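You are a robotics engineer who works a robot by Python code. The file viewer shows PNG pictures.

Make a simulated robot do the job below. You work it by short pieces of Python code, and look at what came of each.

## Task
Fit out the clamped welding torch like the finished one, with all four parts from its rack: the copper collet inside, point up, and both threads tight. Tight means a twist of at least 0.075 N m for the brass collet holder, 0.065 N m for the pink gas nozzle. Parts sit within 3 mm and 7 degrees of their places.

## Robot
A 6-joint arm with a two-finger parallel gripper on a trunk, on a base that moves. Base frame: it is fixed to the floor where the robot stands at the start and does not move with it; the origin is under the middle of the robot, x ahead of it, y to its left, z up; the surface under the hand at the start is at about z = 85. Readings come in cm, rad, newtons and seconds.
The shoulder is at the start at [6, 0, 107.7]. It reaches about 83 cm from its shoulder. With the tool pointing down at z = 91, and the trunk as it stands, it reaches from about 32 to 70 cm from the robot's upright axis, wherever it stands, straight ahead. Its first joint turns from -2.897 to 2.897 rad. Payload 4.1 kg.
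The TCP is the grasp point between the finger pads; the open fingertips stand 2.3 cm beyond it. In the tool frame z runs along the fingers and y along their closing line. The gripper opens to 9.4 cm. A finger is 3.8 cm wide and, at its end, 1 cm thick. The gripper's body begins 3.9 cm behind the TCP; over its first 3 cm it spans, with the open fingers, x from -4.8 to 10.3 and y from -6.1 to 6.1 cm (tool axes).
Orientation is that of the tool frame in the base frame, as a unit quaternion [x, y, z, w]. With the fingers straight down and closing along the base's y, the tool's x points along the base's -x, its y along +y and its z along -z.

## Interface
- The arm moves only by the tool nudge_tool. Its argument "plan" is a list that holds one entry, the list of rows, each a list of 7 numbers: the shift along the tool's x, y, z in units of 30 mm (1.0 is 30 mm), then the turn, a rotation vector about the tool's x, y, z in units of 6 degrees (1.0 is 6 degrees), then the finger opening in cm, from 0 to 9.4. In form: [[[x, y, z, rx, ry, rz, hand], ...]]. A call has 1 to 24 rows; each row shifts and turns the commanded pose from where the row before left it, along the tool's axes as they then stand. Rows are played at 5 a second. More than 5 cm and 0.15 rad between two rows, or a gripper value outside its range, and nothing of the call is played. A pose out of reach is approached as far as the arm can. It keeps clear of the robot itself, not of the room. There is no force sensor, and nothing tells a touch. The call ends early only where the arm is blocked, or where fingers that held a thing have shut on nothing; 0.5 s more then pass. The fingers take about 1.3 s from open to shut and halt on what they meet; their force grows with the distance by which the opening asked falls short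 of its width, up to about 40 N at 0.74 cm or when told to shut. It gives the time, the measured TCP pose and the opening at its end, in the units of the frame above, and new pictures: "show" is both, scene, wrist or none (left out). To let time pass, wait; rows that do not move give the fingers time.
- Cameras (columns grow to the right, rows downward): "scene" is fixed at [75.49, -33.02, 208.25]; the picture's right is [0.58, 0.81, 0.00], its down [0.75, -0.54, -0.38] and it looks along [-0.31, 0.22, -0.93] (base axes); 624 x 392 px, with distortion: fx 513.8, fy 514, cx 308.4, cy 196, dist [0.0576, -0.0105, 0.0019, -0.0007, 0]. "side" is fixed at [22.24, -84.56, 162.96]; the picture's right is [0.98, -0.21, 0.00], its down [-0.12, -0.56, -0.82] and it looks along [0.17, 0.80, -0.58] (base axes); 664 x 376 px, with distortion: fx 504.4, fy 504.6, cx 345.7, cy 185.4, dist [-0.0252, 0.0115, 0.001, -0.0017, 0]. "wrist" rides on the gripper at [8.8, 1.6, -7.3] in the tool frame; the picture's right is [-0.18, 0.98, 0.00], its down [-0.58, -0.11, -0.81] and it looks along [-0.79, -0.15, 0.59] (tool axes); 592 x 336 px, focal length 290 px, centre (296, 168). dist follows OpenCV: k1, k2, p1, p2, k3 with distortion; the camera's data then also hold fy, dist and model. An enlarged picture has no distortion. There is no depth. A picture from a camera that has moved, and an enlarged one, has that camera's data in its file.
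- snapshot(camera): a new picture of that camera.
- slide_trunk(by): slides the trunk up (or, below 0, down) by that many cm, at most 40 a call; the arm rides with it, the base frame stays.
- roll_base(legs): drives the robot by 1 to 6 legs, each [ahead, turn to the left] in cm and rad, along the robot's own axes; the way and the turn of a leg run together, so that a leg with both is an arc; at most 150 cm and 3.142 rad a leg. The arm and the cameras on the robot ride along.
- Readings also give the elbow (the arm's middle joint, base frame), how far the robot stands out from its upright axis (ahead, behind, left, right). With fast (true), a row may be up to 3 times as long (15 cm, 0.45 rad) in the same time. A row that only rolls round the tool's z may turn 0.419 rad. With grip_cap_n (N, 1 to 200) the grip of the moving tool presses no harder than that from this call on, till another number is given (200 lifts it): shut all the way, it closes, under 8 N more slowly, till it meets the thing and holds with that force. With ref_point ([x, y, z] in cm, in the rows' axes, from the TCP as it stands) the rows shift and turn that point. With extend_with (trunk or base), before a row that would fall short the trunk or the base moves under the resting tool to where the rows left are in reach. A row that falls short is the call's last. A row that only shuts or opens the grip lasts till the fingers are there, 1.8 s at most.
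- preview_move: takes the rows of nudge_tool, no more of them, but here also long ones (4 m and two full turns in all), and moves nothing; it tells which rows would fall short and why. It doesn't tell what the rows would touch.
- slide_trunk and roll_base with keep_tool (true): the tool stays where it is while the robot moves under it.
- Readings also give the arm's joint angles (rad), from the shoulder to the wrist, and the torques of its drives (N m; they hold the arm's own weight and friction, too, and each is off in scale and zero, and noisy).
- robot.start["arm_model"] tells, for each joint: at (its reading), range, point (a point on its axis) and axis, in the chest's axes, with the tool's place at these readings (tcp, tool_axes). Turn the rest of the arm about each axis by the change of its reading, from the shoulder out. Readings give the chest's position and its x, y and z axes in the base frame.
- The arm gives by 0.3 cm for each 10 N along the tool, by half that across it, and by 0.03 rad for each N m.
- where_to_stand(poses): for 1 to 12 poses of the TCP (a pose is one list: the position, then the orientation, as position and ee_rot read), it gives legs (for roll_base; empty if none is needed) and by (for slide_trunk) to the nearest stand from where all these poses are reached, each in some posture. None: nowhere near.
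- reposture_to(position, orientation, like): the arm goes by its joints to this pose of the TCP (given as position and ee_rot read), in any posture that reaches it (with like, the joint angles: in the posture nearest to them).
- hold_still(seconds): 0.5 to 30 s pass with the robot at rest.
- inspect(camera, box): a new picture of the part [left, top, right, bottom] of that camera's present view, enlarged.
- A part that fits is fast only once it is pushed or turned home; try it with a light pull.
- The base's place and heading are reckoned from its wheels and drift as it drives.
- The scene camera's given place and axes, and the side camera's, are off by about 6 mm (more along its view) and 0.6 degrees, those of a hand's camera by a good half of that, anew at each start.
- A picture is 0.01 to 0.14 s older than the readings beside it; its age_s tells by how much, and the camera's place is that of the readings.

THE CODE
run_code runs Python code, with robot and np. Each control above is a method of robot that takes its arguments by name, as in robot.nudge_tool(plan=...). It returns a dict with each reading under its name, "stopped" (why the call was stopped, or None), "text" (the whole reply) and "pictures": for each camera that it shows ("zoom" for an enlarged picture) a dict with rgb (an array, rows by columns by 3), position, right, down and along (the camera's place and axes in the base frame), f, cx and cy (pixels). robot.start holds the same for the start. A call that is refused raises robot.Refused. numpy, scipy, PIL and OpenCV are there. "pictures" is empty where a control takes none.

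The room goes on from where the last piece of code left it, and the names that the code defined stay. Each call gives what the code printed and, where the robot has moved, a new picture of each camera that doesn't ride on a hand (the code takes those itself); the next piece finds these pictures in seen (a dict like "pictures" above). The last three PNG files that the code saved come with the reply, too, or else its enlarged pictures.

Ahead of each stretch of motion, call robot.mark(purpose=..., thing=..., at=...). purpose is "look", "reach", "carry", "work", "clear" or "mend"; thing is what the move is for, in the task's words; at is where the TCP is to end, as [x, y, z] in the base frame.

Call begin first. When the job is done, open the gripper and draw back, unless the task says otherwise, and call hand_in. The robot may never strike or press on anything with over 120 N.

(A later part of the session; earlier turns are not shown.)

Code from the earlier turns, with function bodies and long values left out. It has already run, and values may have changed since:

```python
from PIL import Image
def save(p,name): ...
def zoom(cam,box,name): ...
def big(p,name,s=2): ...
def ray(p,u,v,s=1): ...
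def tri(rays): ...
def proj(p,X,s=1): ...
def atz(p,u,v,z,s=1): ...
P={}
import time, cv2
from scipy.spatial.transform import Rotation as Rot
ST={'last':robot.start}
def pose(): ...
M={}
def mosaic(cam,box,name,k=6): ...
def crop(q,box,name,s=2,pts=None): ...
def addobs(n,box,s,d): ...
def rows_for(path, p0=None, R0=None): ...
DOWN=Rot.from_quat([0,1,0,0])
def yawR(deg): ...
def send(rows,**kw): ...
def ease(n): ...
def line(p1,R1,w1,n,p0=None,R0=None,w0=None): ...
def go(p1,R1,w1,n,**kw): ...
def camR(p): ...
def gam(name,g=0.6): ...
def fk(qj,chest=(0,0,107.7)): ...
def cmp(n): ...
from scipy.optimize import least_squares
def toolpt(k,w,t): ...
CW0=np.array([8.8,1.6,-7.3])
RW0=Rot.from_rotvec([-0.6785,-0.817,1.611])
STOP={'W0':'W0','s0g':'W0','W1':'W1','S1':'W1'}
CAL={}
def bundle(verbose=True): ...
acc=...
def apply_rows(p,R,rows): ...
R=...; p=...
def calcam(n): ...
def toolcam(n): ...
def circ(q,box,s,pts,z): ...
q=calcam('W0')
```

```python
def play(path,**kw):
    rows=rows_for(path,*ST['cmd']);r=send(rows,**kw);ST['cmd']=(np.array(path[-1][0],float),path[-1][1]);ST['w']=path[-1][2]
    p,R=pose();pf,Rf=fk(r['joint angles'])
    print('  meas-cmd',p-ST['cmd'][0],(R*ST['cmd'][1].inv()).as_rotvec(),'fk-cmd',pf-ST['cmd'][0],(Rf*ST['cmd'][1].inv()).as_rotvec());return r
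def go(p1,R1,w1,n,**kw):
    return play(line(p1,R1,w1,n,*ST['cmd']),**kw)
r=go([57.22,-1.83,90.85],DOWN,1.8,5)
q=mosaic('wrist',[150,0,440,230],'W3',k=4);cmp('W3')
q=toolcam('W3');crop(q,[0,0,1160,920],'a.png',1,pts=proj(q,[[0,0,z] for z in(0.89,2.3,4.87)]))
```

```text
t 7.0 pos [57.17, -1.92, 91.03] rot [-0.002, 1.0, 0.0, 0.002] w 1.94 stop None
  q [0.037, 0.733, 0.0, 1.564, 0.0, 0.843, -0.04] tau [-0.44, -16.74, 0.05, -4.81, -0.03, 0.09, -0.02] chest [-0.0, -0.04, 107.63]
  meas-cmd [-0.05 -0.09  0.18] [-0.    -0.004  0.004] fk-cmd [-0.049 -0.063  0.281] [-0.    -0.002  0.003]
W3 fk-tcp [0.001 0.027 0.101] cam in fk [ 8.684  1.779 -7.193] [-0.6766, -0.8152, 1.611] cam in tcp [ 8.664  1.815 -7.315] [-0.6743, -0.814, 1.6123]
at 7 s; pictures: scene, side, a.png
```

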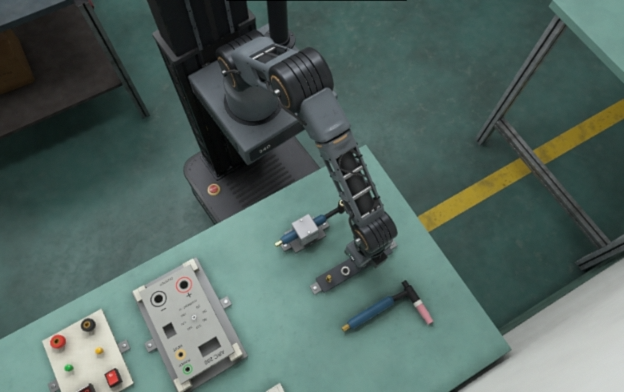

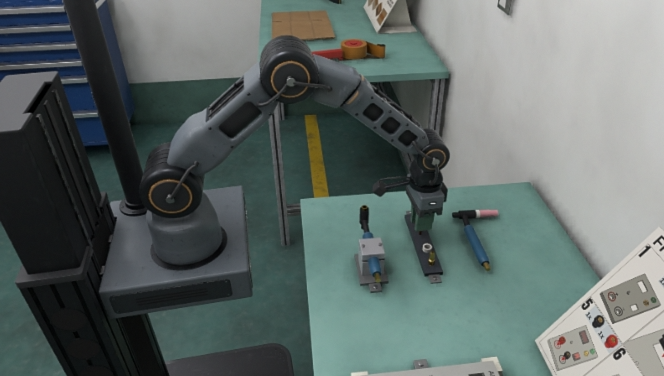

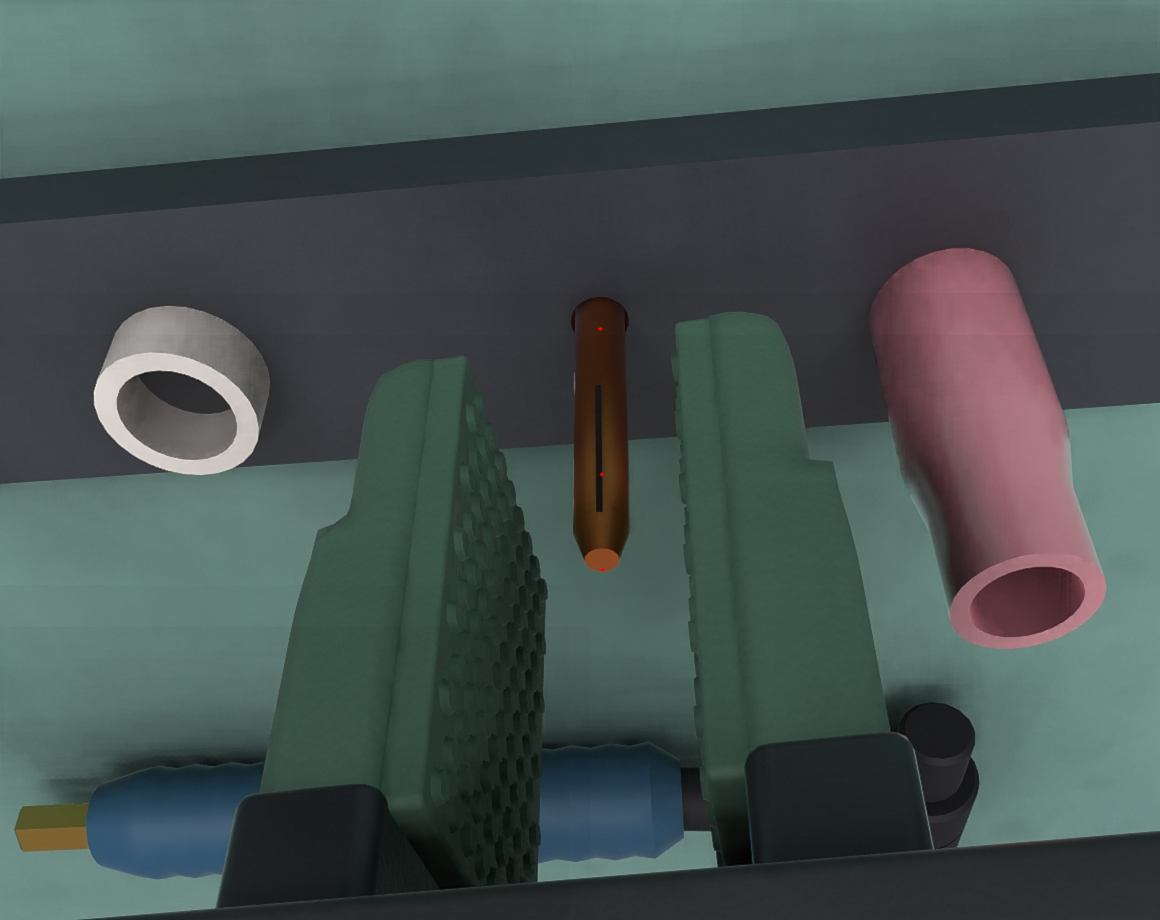

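```python
STOP['W3']='W3'
def ellfit(n,seed,tol=18,win=200,outer=True):
    im=cv2.GaussianBlur(M[n]['rgb'],(0,0),0.8).astype(float);u,v=int(seed[0]),int(seed[1])
    c=im[v-1:v+2,u-1:u+2].reshape(-1,3).mean(0)
    m=(np.linalg.norm(im-c,axis=2)<tol).astype(np.uint8)
    w=np.zeros_like(m);w[max(0,v-win):v+win,max(0,u-win):u+win]=1;m*=w
    nl,lab=cv2.connectedComponents(m);m=(lab==lab[v,u]).astype(np.uint8)
    cs,h=cv2.findContours(m,cv2.RETR_CCOMP,cv2.CHAIN_APPROX_NONE);cs=sorted(cs,key=len,reverse=True)[:2]
    out=[]
    for c_ in cs:
        if len(c_)>12:
            e=cv2.fitEllipse(c_);out.append((round(e[0][0]+.5,1),round(e[0][1]+.5,1),round(e[1][0],1),round(e[1][1],1)))
    return out
print(ellfit('W3',(105,400),35),ellfit('W3',(1095,585),25),ellfit('W3',(602,560),25))
addobs('W3',[0,0],1,{'ring_top':(177.5,414.5),'noz_top':(1028,602.5),'col_top':(602.5,559.5),'col_base':(600,321),'T_ntL':(466,355),'T_ntR':(675,323)})
for n in ['W0','W1','W2','W3']:
    q=M[n]
    if 'raw' not in q:
        q['raw']=(q['tcp'],q['R']);Rt=Rot.from_matrix(camR(q))*RW0.inv()
        q['tcp']=(q['tcp']+q['position']-Rt.apply(CW0))/2;q['R']=Rot.concatenate([q['R'],Rt,fk(q['joints'])[1]]).mean()
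bundle()
p,R,w=CAL['S']['W3'];print(p,R.inv().apply(P['col_top']-p),R.inv().apply(P['col_base']-p))
for n in ['W0','W1','W2','W3']:
    q=M[n];p,R,w=CAL['S'][n];Rt=Rot.from_matrix(camR(q))*RW0.inv();print(n,'tcp',q['raw'][0]-p,'cam',q['position']-Rt.apply(CW0)-p,'fk',fk(q['joints'])[0]-p)
```

```text
[(175.8, 413.5, 110.6, 167.9), (177.6, 415.3, 85.3, 129.6)] [(1038.9, 598.6, 80.2, 135.6)] [(602.0, 559.7, 21.0, 32.3)]
cost 34.01842867368505 wrist [ 0.183 -0.088  0.196  0.001 -0.002 -0.001] [0.044 0.014 0.057 0.002 0.001 0.001] 
side [ 0.039 -0.615 -0.036 -0.003 -0.002  0.002] scene [ 0.437 -0.196  1.018  0.002  0.009 -0.004]
{'a': np.float64(1.858), 'b': np.float64(0.082), 'c': np.float64(2.303), 'd': np.float64(-2.839), 'e': np.float64(2.631), 'g1': np.float64(3.943), 'g2': np.float64(2.162), 'h': np.float64(-4.815), 'sa': np.float64(0.998), 'sb': np.float64(1.633), 'sc': np.float64(-3.343), 'lx': np.float64(0.555), 'ly': np.float64(-4.623), 'lz': np.float64(-7.315)}
W0 [-0.013  0.026 -0.027 -0.     0.001 -0.     0.013]
W1 [ 0.029 -0.016  0.013 -0.    -0.     0.    -0.014]
W2 [ 0.018 -0.013  0.04   0.001 -0.     0.     0.004]
W3 [-0.037  0.008 -0.029  0.     0.    -0.001 -0.   ]
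bolt1 [ 55.999 -15.445  85.595] [0.061 0.039 0.069]
bolt2 [57.943  6.841 85.641] [0.069 0.048 0.083]
clampb1 [41.664 -9.502 92.183] [0.052 0.038 0.069]
clampb2 [45.258 -9.8   92.196] [0.052 0.033 0.065]
col_base [57.183 -1.809 85.962] [0.062 0.037 0.073]
col_top [57.194 -1.811 89.942] [0.059 0.035 0.067]
head_top [44.371  0.826 94.017] [0.055 0.041 0.073]
hold_top [ 56.305 -11.765  89.558] [0.057 0.036 0.065]
noz_top [57.814  2.409 90.65 ] [0.062 0.038 0.069]
rackA [ 54.113 -14.073  85.952] [0.06  0.038 0.068]
rackB [ 58.08  -14.409  85.964] [0.063 0.041 0.072]
rackC [55.859  5.816 85.947] [0.067 0.047 0.082]
rackD [59.822  5.489 85.973] [0.117 0.067 0.145]
ring_top [56.979 -7.197 86.844] [0.06  0.036 0.068]
  res ('W0', 'T_nrL') [ 1.48  -4.184]
  res ('W0', 'T_nrR') [1.203 1.976]
  res ('W1', 'T_nrL') [-0.592 -2.149]
  res ('W1', 'T_nrR') [0.746 2.761]
[57.184 -1.807 90.988] [-0.009 -0.003  1.046] [0.007 0.001 5.026]
W0 tcp [-0.006  0.022 -0.028] cam [ 0.031 -0.073  0.081] fk [-0.008 -0.011  0.162]
W1 tcp [-0.04   0.018 -0.035] cam [-0.018  0.013  0.009] fk [ 0.028 -0.047  0.118]
W2 tcp [0.009 0.039 0.015] cam [-0.044 -0.013 -0.096] fk [0.01  0.024 0.005]
W3 tcp [-0.014 -0.113  0.042] cam [0.087 0.097 0.017] fk [-0.012 -0.085  0.143]
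at 7 s; pictures: none, as the robot has not moved
```

```python
def grip(w,cap=None):
    kw={} if cap is None else {'grip_cap_n':cap}
    return play([(ST['cmd'][0],ST['cmd'][1],w)],**kw)
def wshot(n,box=(150,0,440,230),k=4):
    q=mosaic('wrist',list(box),n,k=k)
    q['raw']=(q['tcp'],q['R']);Rt=Rot.from_matrix(camR(q))*RW0.inv()
    q['tcp']=(q['tcp']+q['position']-Rt.apply(CW0))/2;q['R']=Rot.concatenate([q['R'],Rt,fk(q['joints'])[1]]).mean();q['cmd']=ST['cmd']
    print(n,'est',q['tcp'],'est-cmd',q['tcp']-ST['cmd'][0],(q['R']*ST['cmd'][1].inv()).as_rotvec());return q
r=grip(0,7)
wshot('W4');q=toolcam('W4');crop(q,[300,100,900,800],'a.png',1.3,pts=proj(q,[[0,0,z] for z in(1.046,2.3,5.026)]))
```

```text
t 8.2 pos [57.18, -1.91, 91.0] rot [0.002, 1.0, 0.0, 0.0] w 0.47 stop None
  q [0.035, 0.735, 0.0, 1.564, 0.0, 0.841, -0.031] tau [-0.52, -16.86, -0.03, -5.45, 0.0, 0.14, -0.05] chest [0.01, -0.04, 107.63]
  meas-cmd [-0.04 -0.08  0.15] [-0.    -0.    -0.004] fk-cmd [-0.043  0.04   0.179] [-0.    -0.002 -0.004]
W4 est [57.197 -1.894 91.005] est-cmd [-0.023 -0.064  0.155] [-0.    -0.001 -0.004]
at 8 s; pictures: scene, side, a.png
```

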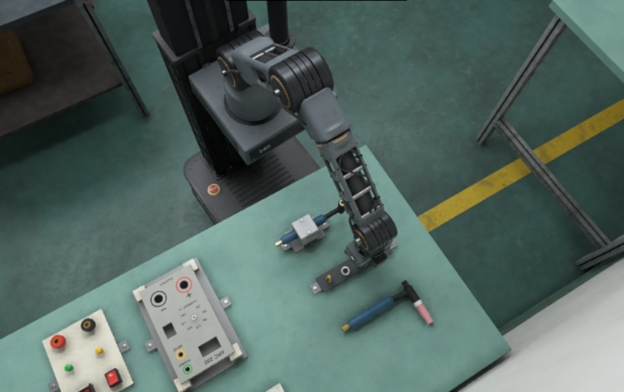

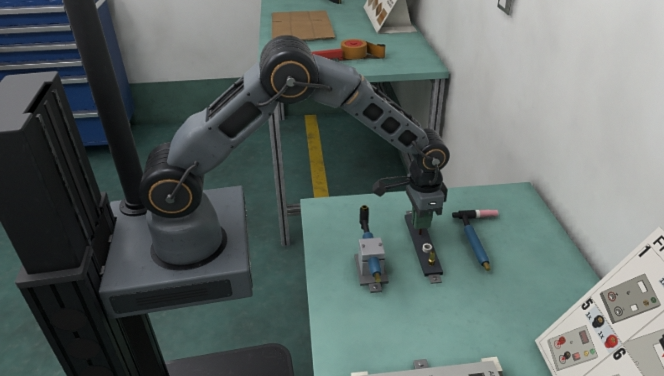

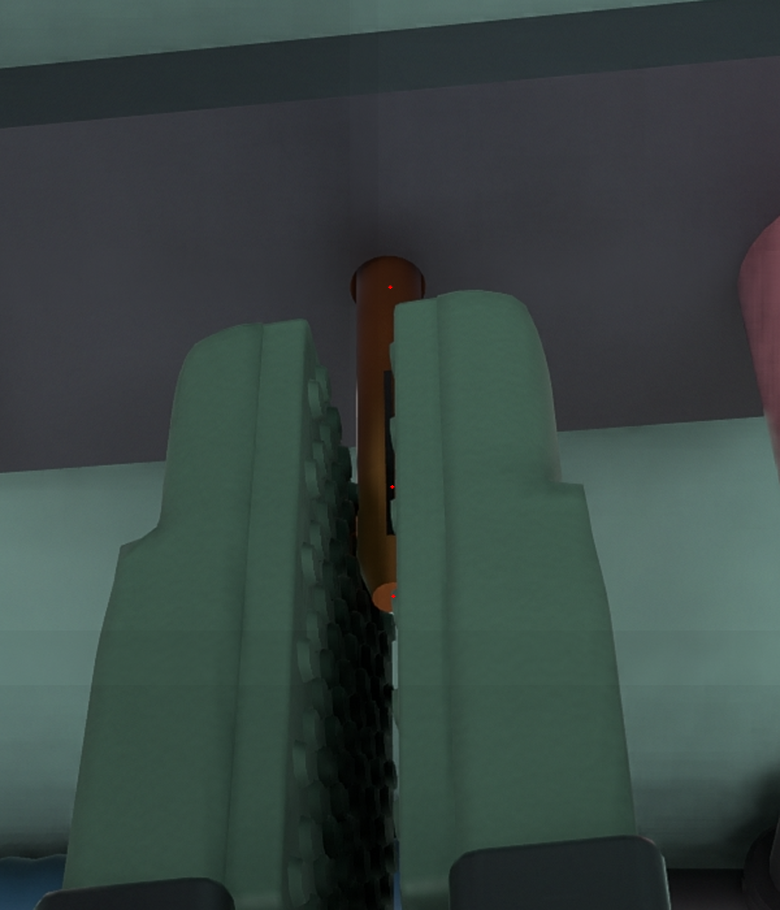

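```python
from scipy.special import comb
def bez(pts,R1,w1,n,rs=(0,1),ws=(0,1)):
    p0,R0=ST['cmd'];w0=ST['w'];pts=np.array([p0]+[np.array(p,float) for p in pts]);m=len(pts)-1
    u=np.linspace(0,1,400);B=np.stack([comb(m,i)*u**i*(1-u)**(m-i) for i in range(m+1)],1)@pts
    L=np.r_[0,np.cumsum(np.linalg.norm(np.diff(B,axis=0),axis=1))];L/=L[-1]
    s=np.arange(1,n+1)/n;s=0.75*s*s*(3-2*s)+0.25*s
    rv=(R0.inv()*R1).as_rotvec() if isinstance(R1,Rot) else np.array([0,0,np.radians(R1)])
    f=lambda t,r:float(np.clip((t-r[0])/(r[1]-r[0]),0,1))
    return [(np.array([np.interp(t,L,B[:,j]) for j in range(3)]),R0*Rot.from_rotvec(rv*f((i+1)/n,rs)),w0+(w1-w0)*f((i+1)/n,ws)) for i,t in enumerate(s)]
HX,HY,HZ=44.38,0.83,94.02
path=bez([[57.22,-1.83,97],[57.22,-1.83,102],[53,-1,102.5],[HX,HY,101.3]],DOWN,0,14)
print(np.array([p[0] for p in path]))
robot.mark(purpose='carry',thing='copper collet',at=[HX,HY,98.0])
r=play(path)
wshot('W5');q=toolcam('W5');crop(q,[0,0,1160,920],'a.png',1,pts=proj(q,[[0,0,z] for z in(1.046,2.3,6.03,M['W5']['tcp'][2]-HZ)]))
q=mosaic('side',[315,140,425,240],'S5');crop(q,[0,0,660,600],'b.png',1.6)
```

```text
[[ 57.22   -1.83   91.464]
 [ 57.215  -1.829  92.499]
 [ 57.185  -1.823  93.883]
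 [ 57.077  -1.802  95.543]
 [ 56.775  -1.741  97.39 ]
 [ 56.043  -1.594  99.252]
 [ 54.628  -1.307 100.73 ]
 [ 52.741  -0.92  101.497]
 [ 50.787  -0.516 101.754]
 [ 48.953  -0.134 101.755]
 [ 47.328   0.207 101.647]
 [ 45.98    0.491 101.506]
 [ 44.976   0.704 101.381]
 [ 44.38    0.83  101.3  ]]
t 11.4 pos [44.5, 0.74, 101.39] rot [0.002, 1.0, 0.0, 0.001] w 0.52 stop None
  q [-0.021, 0.206, 0.0, 2.046, 0.0, 0.887, 0.024] tau [0.14, -11.63, -0.33, -5.18, 0.05, 0.07, -0.13] chest [0.02, -0.04, 107.63]
  meas-cmd [ 0.12 -0.09  0.09] [-0.    -0.002 -0.004] fk-cmd [ 0.046 -0.021  0.136] [ 0.    -0.003 -0.003]
W5 est [ 44.491   0.76  101.346] est-cmd [ 0.111 -0.07   0.046] [-0.    -0.002 -0.003]
at 11 s; pictures: scene, side, a.png, b.png
```

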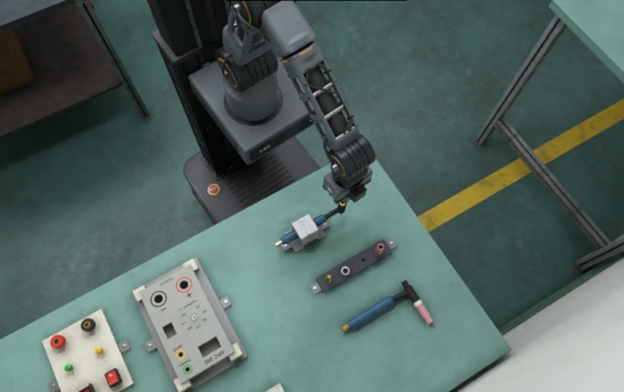

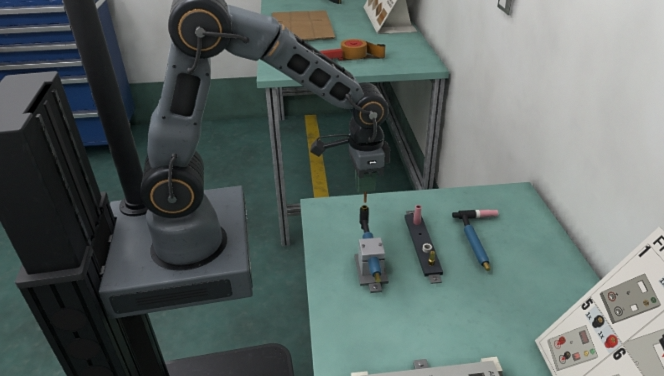

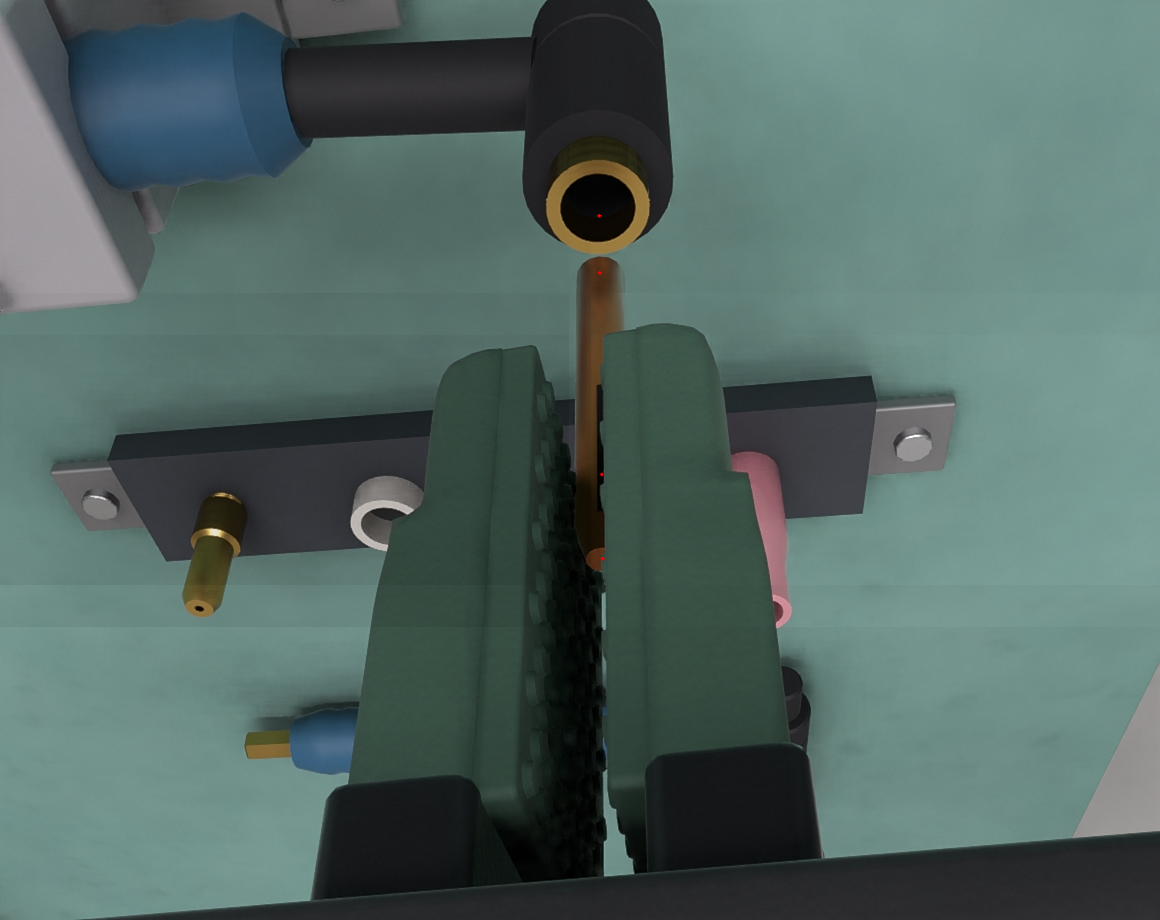

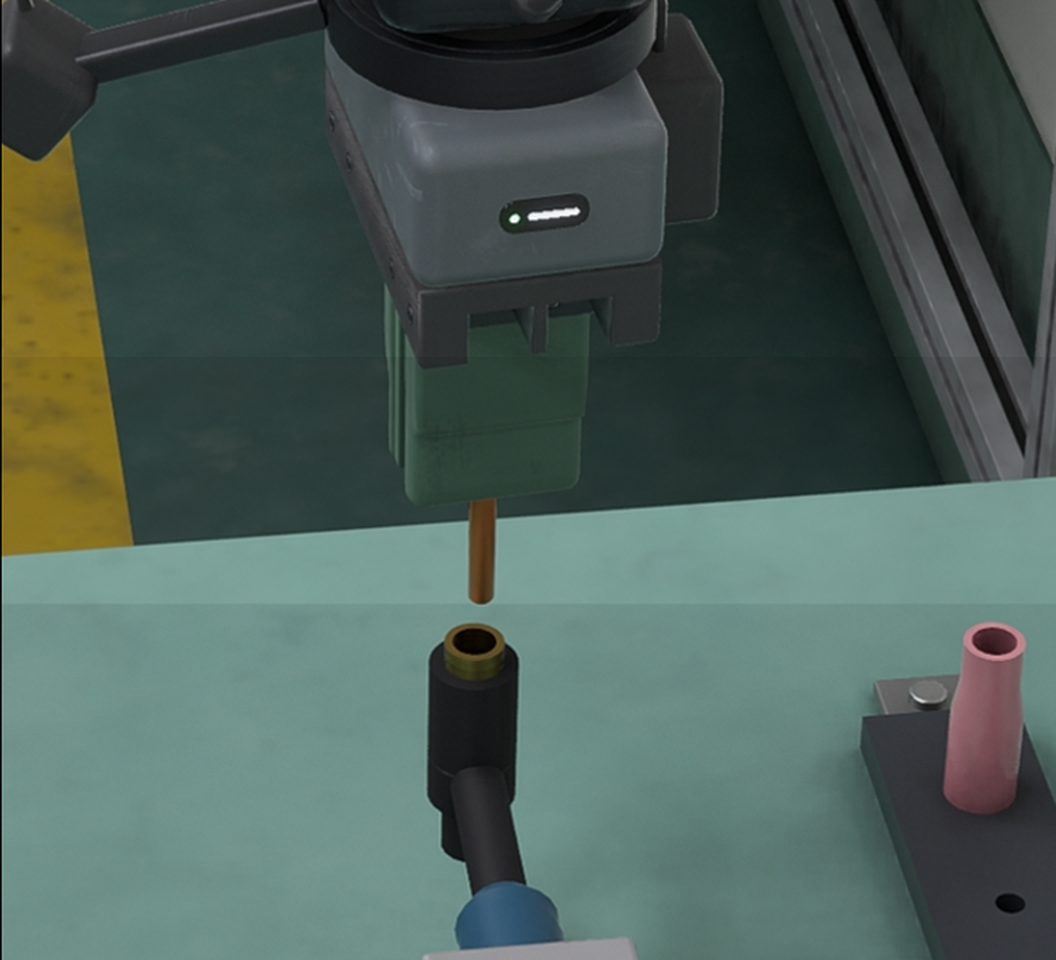

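```python
STOP['W5']='W5';STOP['S5']='W5'
print(ellfit('W5',(553,207),40))
addobs('W5',[0,0],1,{'head_top':(598,208),'rackA':(108,458),'rackB':(167,561),'rackC':(877,401),'rackD':(863,513),'bolt1':(99,506.5),'bolt2':(913.5,447),'hold_top':(199.5,608)})
addobs('S5',[0,0],1.6,{'T_led':(514,218),'head_top':(474.5,641),'noz_top':(994,640.5),'col_base':(1010.5,903)})
bundle()
p,R,w=CAL['S']['W5'];print(p,'head in tool',R.inv().apply(P['head_top']-p))
acc=0
for i in range(6):
    z=robot.inspect(camera='wrist',box=[260,25,340,80])['pictures']['zoom'];acc=acc+z['rgb'].astype(float)/6
Image.fromarray((np.clip(acc/160,0,1)**0.45*255).astype(np.uint8)).resize((1184,672),Image.LANCZOS).save('a.png')
q=calcam('S5');crop(q,[230,290,380,450],'b.png',6,pts=proj(q,[p+R.apply([0,0,z]) for z in(3,4,5,6.03)]+[P['head_top']]))
```

```text
[(598.0, 207.8, 85.4, 95.4)]
cost 42.33185180263574 wrist [ 0.164 -0.089  0.217  0.    -0.003 -0.001] [0.042 0.014 0.055 0.002 0.001 0.001] 
side [ 0.038 -0.58  -0.037 -0.003 -0.002  0.002] scene [ 0.273 -0.248  1.019  0.001  0.01  -0.004]
{'a': np.float64(1.853), 'b': np.float64(0.077), 'c': np.float64(2.303), 'd': np.float64(-2.828), 'e': np.float64(2.618), 'g1': np.float64(3.939), 'g2': np.float64(2.16), 'h': np.float64(-4.797), 'sa': np.float64(0.999), 'sb': np.float64(1.638), 'sc': np.float64(-3.337), 'lx': np.float64(0.639), 'ly': np.float64(-4.845), 'lz': np.float64(-7.469)}
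W0 [-0.003  0.024 -0.024 -0.     0.001 -0.     0.006]
W1 [ 0.04  -0.031  0.016 -0.     0.    -0.    -0.017]
W2 [ 0.019 -0.026  0.041  0.001 -0.     0.001  0.009]
W3 [-0.037 -0.004 -0.027  0.     0.    -0.001  0.003]
W5 [-0.02   0.043 -0.009  0.    -0.002  0.    -0.   ]
bolt1 [ 56.013 -15.461  85.581] [0.058 0.038 0.065]
bolt2 [57.969  6.831 85.61 ] [0.064 0.043 0.076]
clampb1 [41.683 -9.516 92.172] [0.049 0.036 0.065]
clampb2 [45.276 -9.816 92.187] [0.049 0.031 0.062]
col_base [57.208 -1.824 85.938] [0.059 0.035 0.068]
col_top [57.213 -1.826 89.925] [0.056 0.033 0.063]
head_top [44.389  0.802 94.014] [0.049 0.032 0.063]
hold_top [ 56.322 -11.778  89.544] [0.054 0.034 0.062]
noz_top [57.83   2.393 90.637] [0.058 0.035 0.065]
rackA [ 54.128 -14.083  85.928] [0.057 0.037 0.065]
rackB [ 58.099 -14.422  85.955] [0.06  0.039 0.067]
rackC [55.886  5.809 85.923] [0.062 0.041 0.074]
rackD [59.832  5.469 85.971] [0.081 0.047 0.094]
ring_top [56.997 -7.211 86.826] [0.057 0.034 0.065]
  res ('W0', 'T_nrL') [ 1.326 -4.19 ]
  res ('W0', 'T_nrR') [1.23  1.969]
  res ('W1', 'T_nrL') [-0.628 -2.164]
  res ('W1', 'T_nrR') [0.53  2.774]
[ 44.471   0.803 101.337] head in tool [0.108 0.004 7.323]
at 11 s; pictures: a.png, b.png
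```

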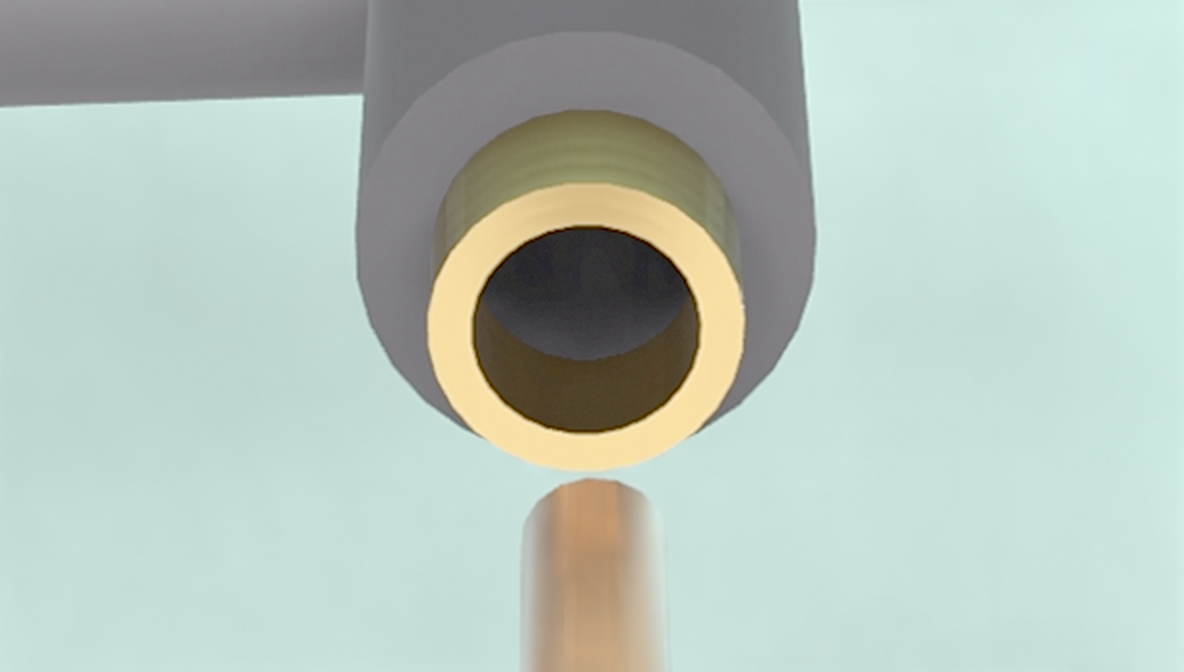

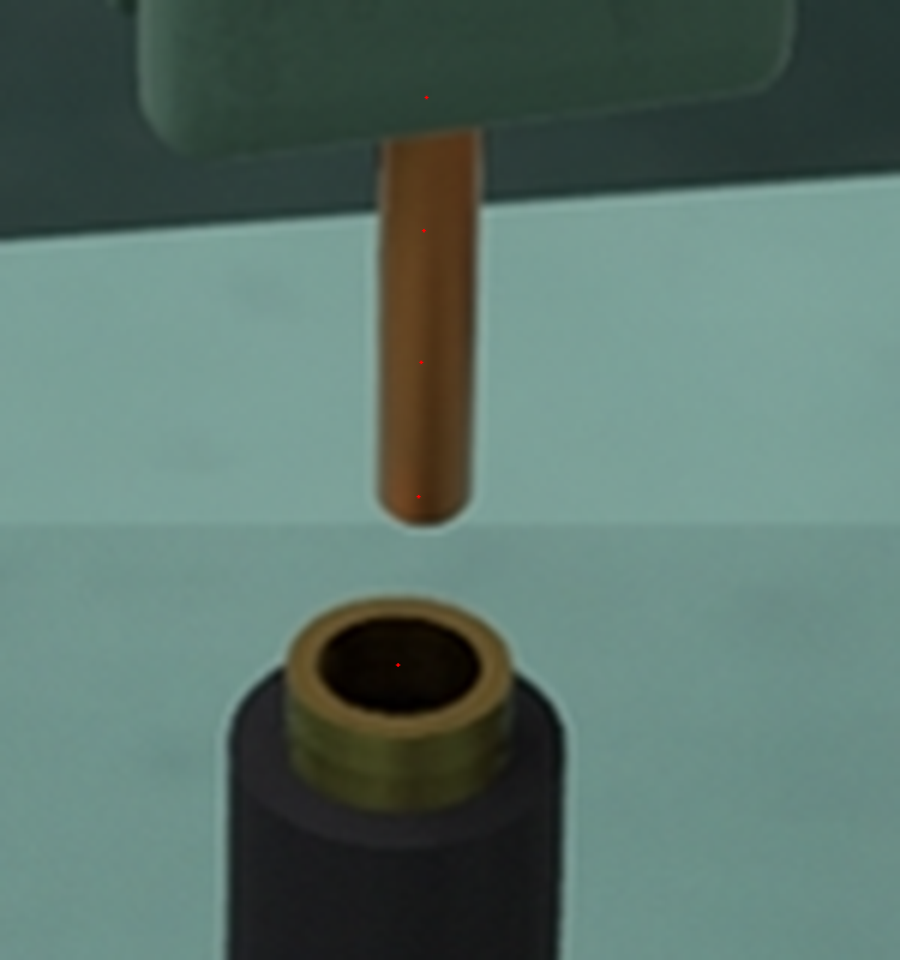

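```python
from scipy.ndimage import map_coordinates,gaussian_filter1d
def rimfit(q,c,rad,angs,sign,span=0.15,chan=(1,1,0),fixr=False,it=2):
    im=q['rgb'].astype(float)@np.array(chan,float);c=np.array(c,float);a=np.radians(angs)
    for _ in range(it):
        rr=np.linspace(rad-span,rad+span,61)
        X=c+np.stack([np.outer(np.cos(a),rr),np.outer(np.sin(a),rr),np.zeros((len(a),61))],-1)
        uv=proj(q,X);v=map_coordinates(im,[uv[...,1]-.5,uv[...,0]-.5],order=1)
        g=gaussian_filter1d(v,2,axis=1,order=1)*sign;j=g.argmax(1);E=X[np.arange(len(a)),j,:2]
        s=least_squares(lambda x:np.linalg.norm(E-x[:2],axis=1)-(rad if fixr else x[2]),[c[0],c[1],rad],loss='cauchy',f_scale=0.008)
        c[:2]=s.x[:2];span=0.06
        if not fixr: rad=s.x[2]
    return c,rad,float(np.median(abs(s.fun)))
def head_in_tool(n,angs=np.arange(-120,121,4),c0=(0,0)):
    q=toolcam(n);z=M[n]['tcp'][2]-HZ
    o=rimfit(q,[*c0,z],0.7,angs,-1,span=0.18);print('head in tool',o);return o
head_in_tool('W5')
HX,HY=44.39,0.80
r=go([44.33,0.82,99.2],DOWN,0,4)
wshot('W6',(230,0,370,170),6);head_in_tool('W6');q=toolcam('W6');crop(q,[0,0,840,1020],'a.png',1,pts=proj(q,[[0,0,z] for z in(1.046,2.3,M['W6']['tcp'][2]-HZ)]))
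def sshot(n,name='b.png',box=(335,175,395,235),s=3):
    q=mosaic('side',list(box),n);q=calcam(n);crop(q,[0,0,(box[2]-box[0])*6,(box[3]-box[1])*6],name,s,pts=proj(q,[P['head_top']+[0.015,0,z] for z in(0,1,2,3,4,5)]));return q
sshot('S6');
```

```text
head in tool (array([ 0.095, -0.002,  7.326]), np.float64(0.704188148919737), 0.0018746088049693688)
t 12.6 pos [44.29, 0.8, 99.26] rot [0.002, 1.0, 0.0, 0.0] w 0.52 stop None
  q [-0.021, 0.241, 0.0, 2.07, 0.0, 0.827, 0.024] tau [-0.08, -12.08, -0.25, -4.85, -0.02, 0.12, -0.1] chest [0.01, -0.04, 107.63]
  meas-cmd [-0.04 -0.02  0.06] [ 0.     0.    -0.004] fk-cmd [ 0.017 -0.013  0.224] [ 0.    -0.004 -0.003]
W6 est [44.361  0.822 99.309] est-cmd [0.031 0.002 0.109] [ 0.    -0.002 -0.003]
head in tool (array([0.009, 0.01 , 5.289]), np.float64(0.70131780348505), 0.0013693553234163103)
at 13 s; pictures: scene, side, a.png, b.png
```

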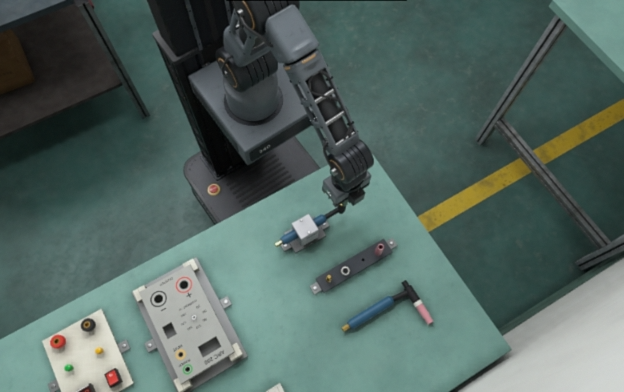

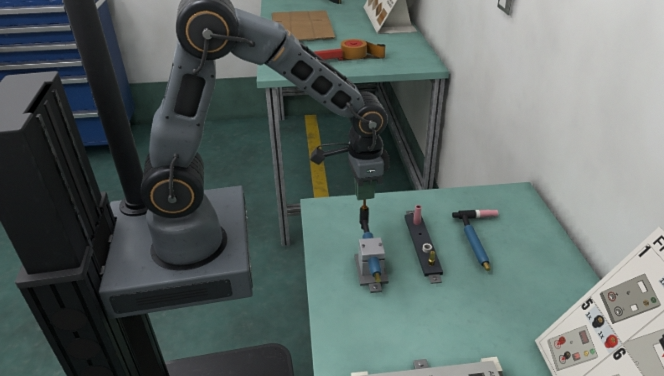

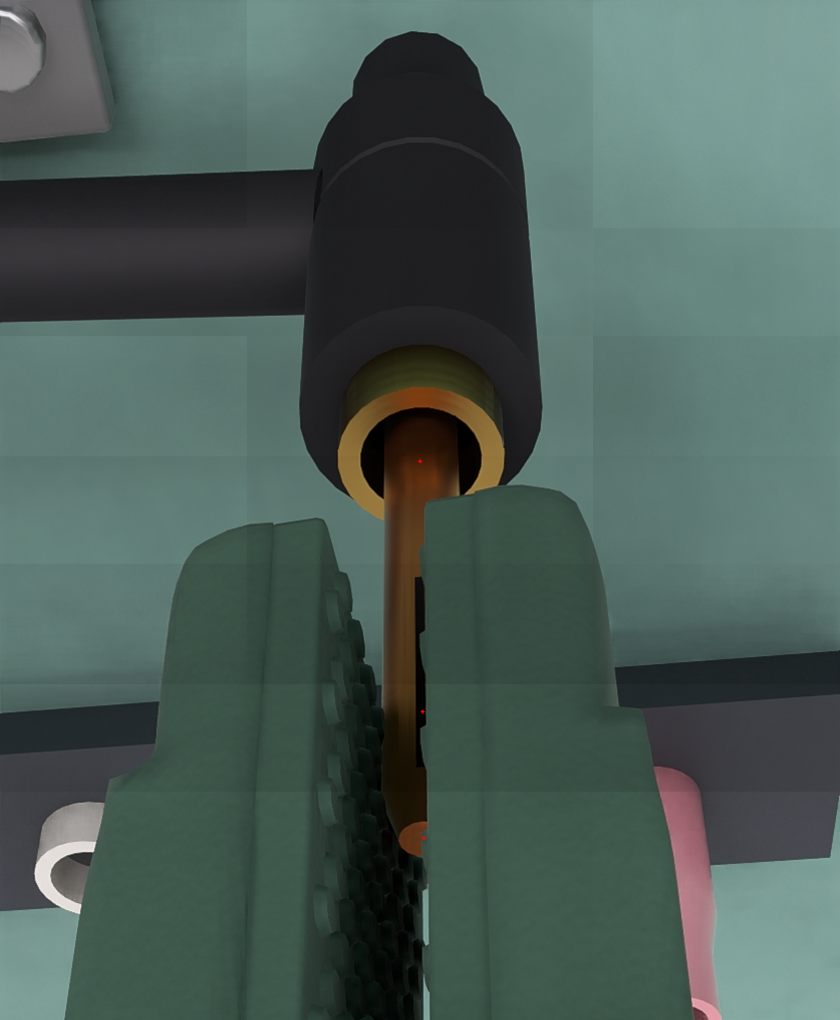

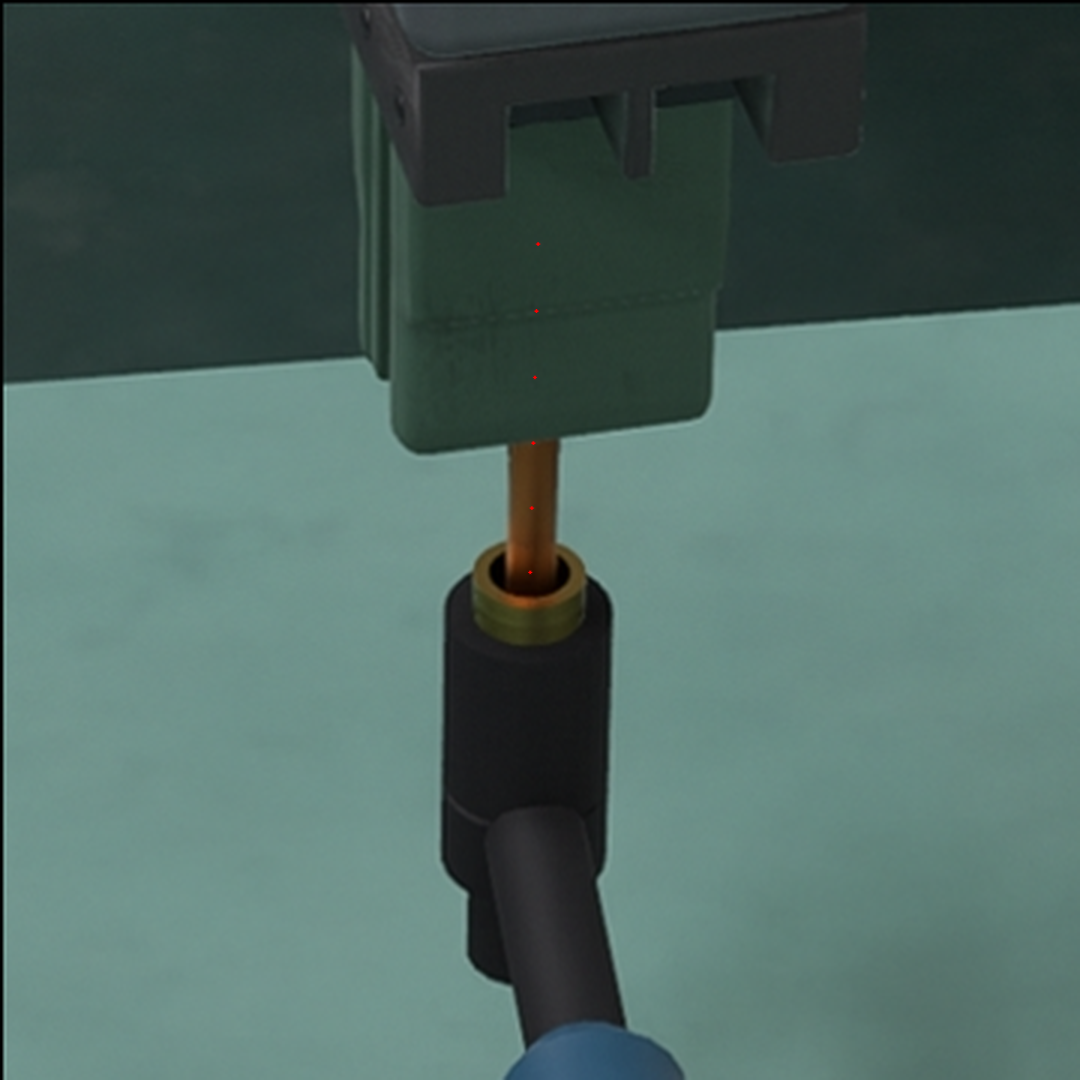

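```python
r=go([44.34,0.825,97.8],DOWN,0,4)
wshot('W7',(230,0,370,170),6);head_in_tool('W7',np.arange(-100,30,4));q=toolcam('W7');crop(q,[0,0,840,1020],'a.png',1,pts=proj(q,[[0,0,z] for z in(1.046,2.3,M['W7']['tcp'][2]-HZ)]))
q=toolcam('W6')
for nm,u,v,rad in(('stub foot',420,346,0.7),('black top',420,306,1.0),('seam',418,140,1.0)):
    o,d=ray(q,u,v);X=o+d*(rad+0.009-o[0])/d[0];print(nm,X[2]-5.289)
```

```text
t 13.6 pos [44.42, 0.86, 97.87] rot [0.002, 1.0, 0.0, 0.001] w 0.52 stop None
  q [-0.021, 0.272, 0.0, 2.08, 0.0, 0.785, 0.024] tau [-0.46, -11.69, -0.2, -4.62, -0.03, 0.15, -0.01] chest [0.02, -0.04, 107.63]
  meas-cmd [0.08  0.035 0.07 ] [ 0.    -0.002 -0.004] fk-cmd [ 0.088 -0.016  0.167] [ 0.    -0.005 -0.003]
W7 est [44.403  0.867 97.877] est-cmd [0.063 0.042 0.077] [-0.    -0.003 -0.003]
head in tool (array([ 0.033, -0.007,  3.857]), np.float64(0.6696239173876851), 0.003725113109929956)
stub foot 0.5584692966880489
black top 0.6499688297873796
seam 3.30459891629091
at 14 s; pictures: scene, side, a.png
```

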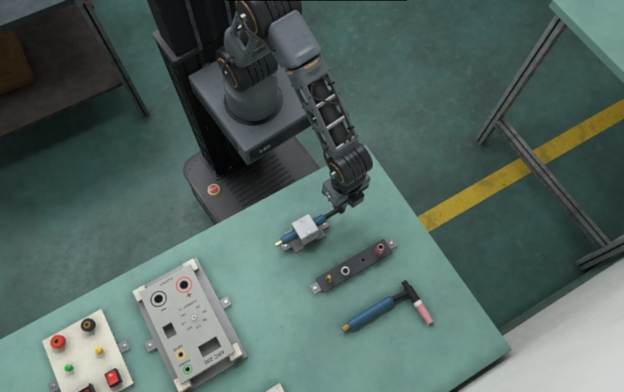

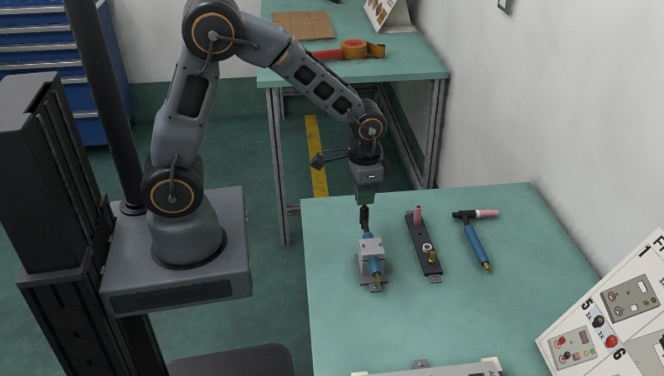

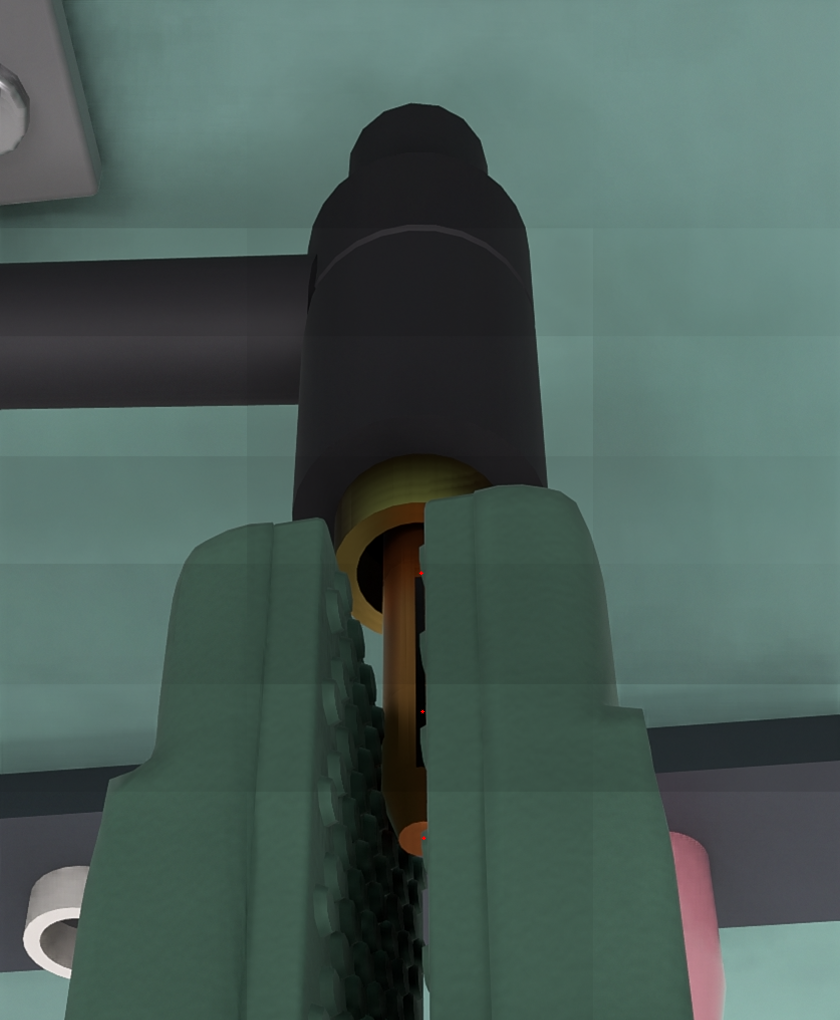

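```python
r=go([44.34,0.825,96.68],DOWN,0,4)
wshot('W8',(230,0,370,170),6);q=toolcam('W8');crop(q,[0,0,840,1020],'a.png',1,pts=proj(q,[[0,0,z] for z in(1.046,2.3,M['W8']['tcp'][2]-HZ)]))
```

```text
t 14.8 pos [44.37, 0.8, 96.95] rot [0.002, 1.0, 0.0, 0.001] w 0.52 stop None
  q [-0.023, 0.291, 0.0, 2.091, 0.0, 0.757, 0.026] tau [-0.35, -10.14, 0.01, -4.08, 0.02, 0.13, -0.09] chest [-0.0, -0.04, 107.63]
  meas-cmd [ 0.03  -0.025  0.27 ] [ 0.    -0.002 -0.004] fk-cmd [-0.045  0.058  0.272] [ 0.    -0.003 -0.003]
W8 est [44.277  0.826 96.912] est-cmd [-0.063  0.001  0.232] [ 0.    -0.003 -0.004]
at 15 s; pictures: scene, side, a.png
```

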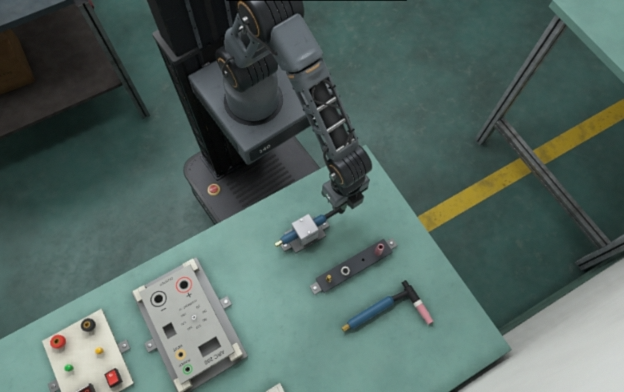

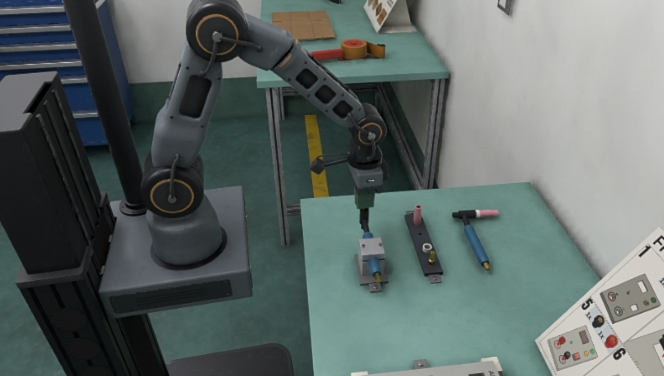

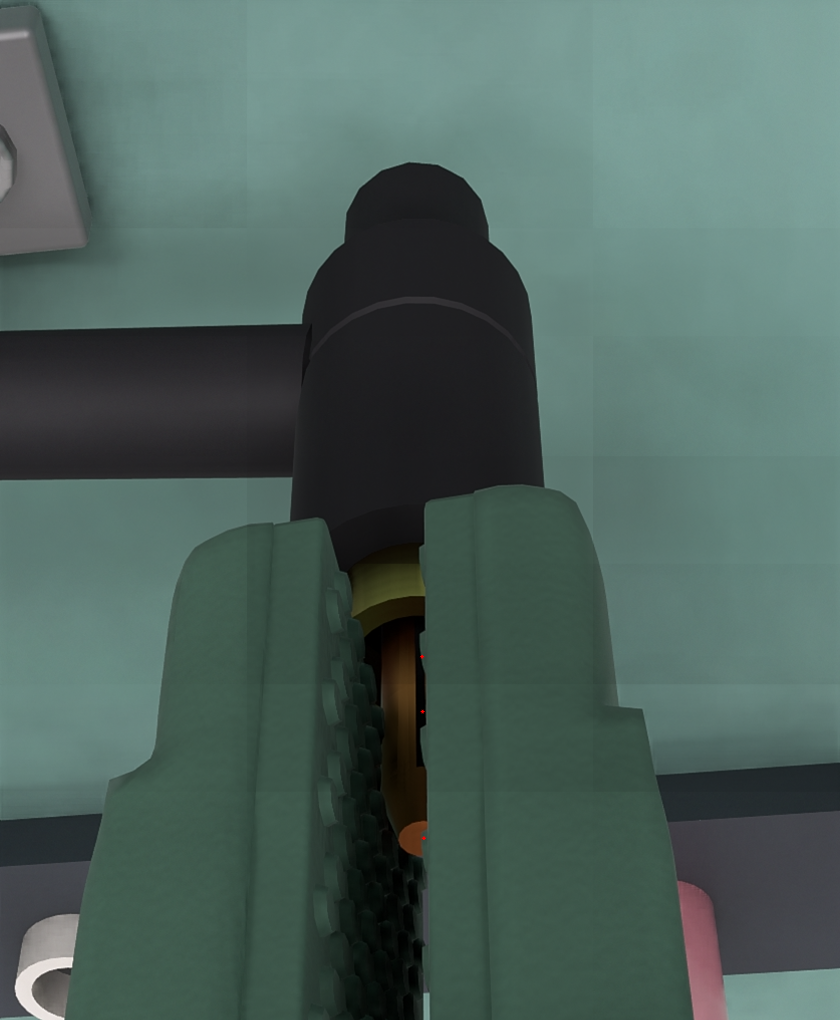

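```python
robot.mark(purpose='clear',thing='copper collet',at=[44.34,0.83,99.5])
r=grip(2.2)
RX,RY=57.0,-7.21
path=bez([[44.34,0.825,102.5],[47,-0.5,102],[RX,RY,100],[RX,RY,96],[RX+0.04,RY,89.8]],DOWN,3.1,15)
print(np.array([p[0] for p in path]))
robot.mark(purpose='reach',thing='white insulator ring',at=[RX,RY,88.45])
r=play(path)
wshot('W9');q=toolcam('W9');crop(q,[0,0,1160,920],'a.png',1,pts=proj(q,[[0,0,z] for z in(2.3,M['W9']['tcp'][2]-86.83)]))
print(rimfit(q,[0,0,M['W9']['tcp'][2]-86.83],0.73,np.arange(0,360,5),1,span=0.2,chan=(1,1,1)))
sshot('S9');big(zoom('scene',[328,194,358,213],'c9'),'c.png')
```

```text
t 15.6 pos [44.16, 0.81, 96.78] rot [0.002, 1.0, 0.0, 0.001] w 2.21 stop None
  q [-0.023, 0.293, 0.0, 2.093, -0.002, 0.754, 0.026] tau [-0.38, -11.71, -0.14, -4.89, 0.0, 0.15, -0.13] chest [-0.0, -0.04, 107.62]
  meas-cmd [-0.18  -0.015  0.1  ] [ 0.    -0.002 -0.004] fk-cmd [-0.092  0.032  0.144] [-0.001 -0.002 -0.001]
[[ 44.355   0.817  97.322]
 [ 44.475   0.753  98.38 ]
 [ 44.974   0.469  99.674]
 [ 46.19   -0.257 100.605]
 [ 47.829  -1.27  100.839]
 [ 49.603  -2.39  100.598]
 [ 51.397  -3.539 100.013]
 [ 53.121  -4.655  99.113]
 [ 54.659  -5.658  97.888]
 [ 55.856  -6.444  96.342]
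 [ 56.587  -6.925  94.606]
 [ 56.91   -7.135  92.932]
 [ 57.012  -7.198  91.51 ]
 [ 57.035  -7.209  90.443]
 [ 57.04   -7.21   89.8  ]]
t 19.2 pos [57.03, -7.3, 89.96] rot [0.001, 1.0, 0.0, -0.001] w 3.14 stop None
  q [0.143, 0.766, 0.0, 1.543, 0.003, 0.834, -0.141] tau [-0.29, -17.7, -0.12, -4.87, -0.02, 0.2, -0.06] chest [0.01, -0.04, 107.63]
  meas-cmd [-0.01 -0.09  0.16] [ 0.     0.002 -0.002] fk-cmd [ 0.027 -0.101  0.212] [ 0.002  0.001 -0.004]
W9 est [57.104 -7.265 89.953] est-cmd [ 0.064 -0.055  0.153] [ 0.001  0.002 -0.003]
(array([0.009, 0.042, 3.123]), np.float64(0.7373784532683608), 0.002003332013035819)
c9 15.98 times; it has an f, cx and cy of its own (388, 624, 3) 8208.8 -240.8 74.4
at 19 s; pictures: scene, side, a.png, b.png, c.png
```

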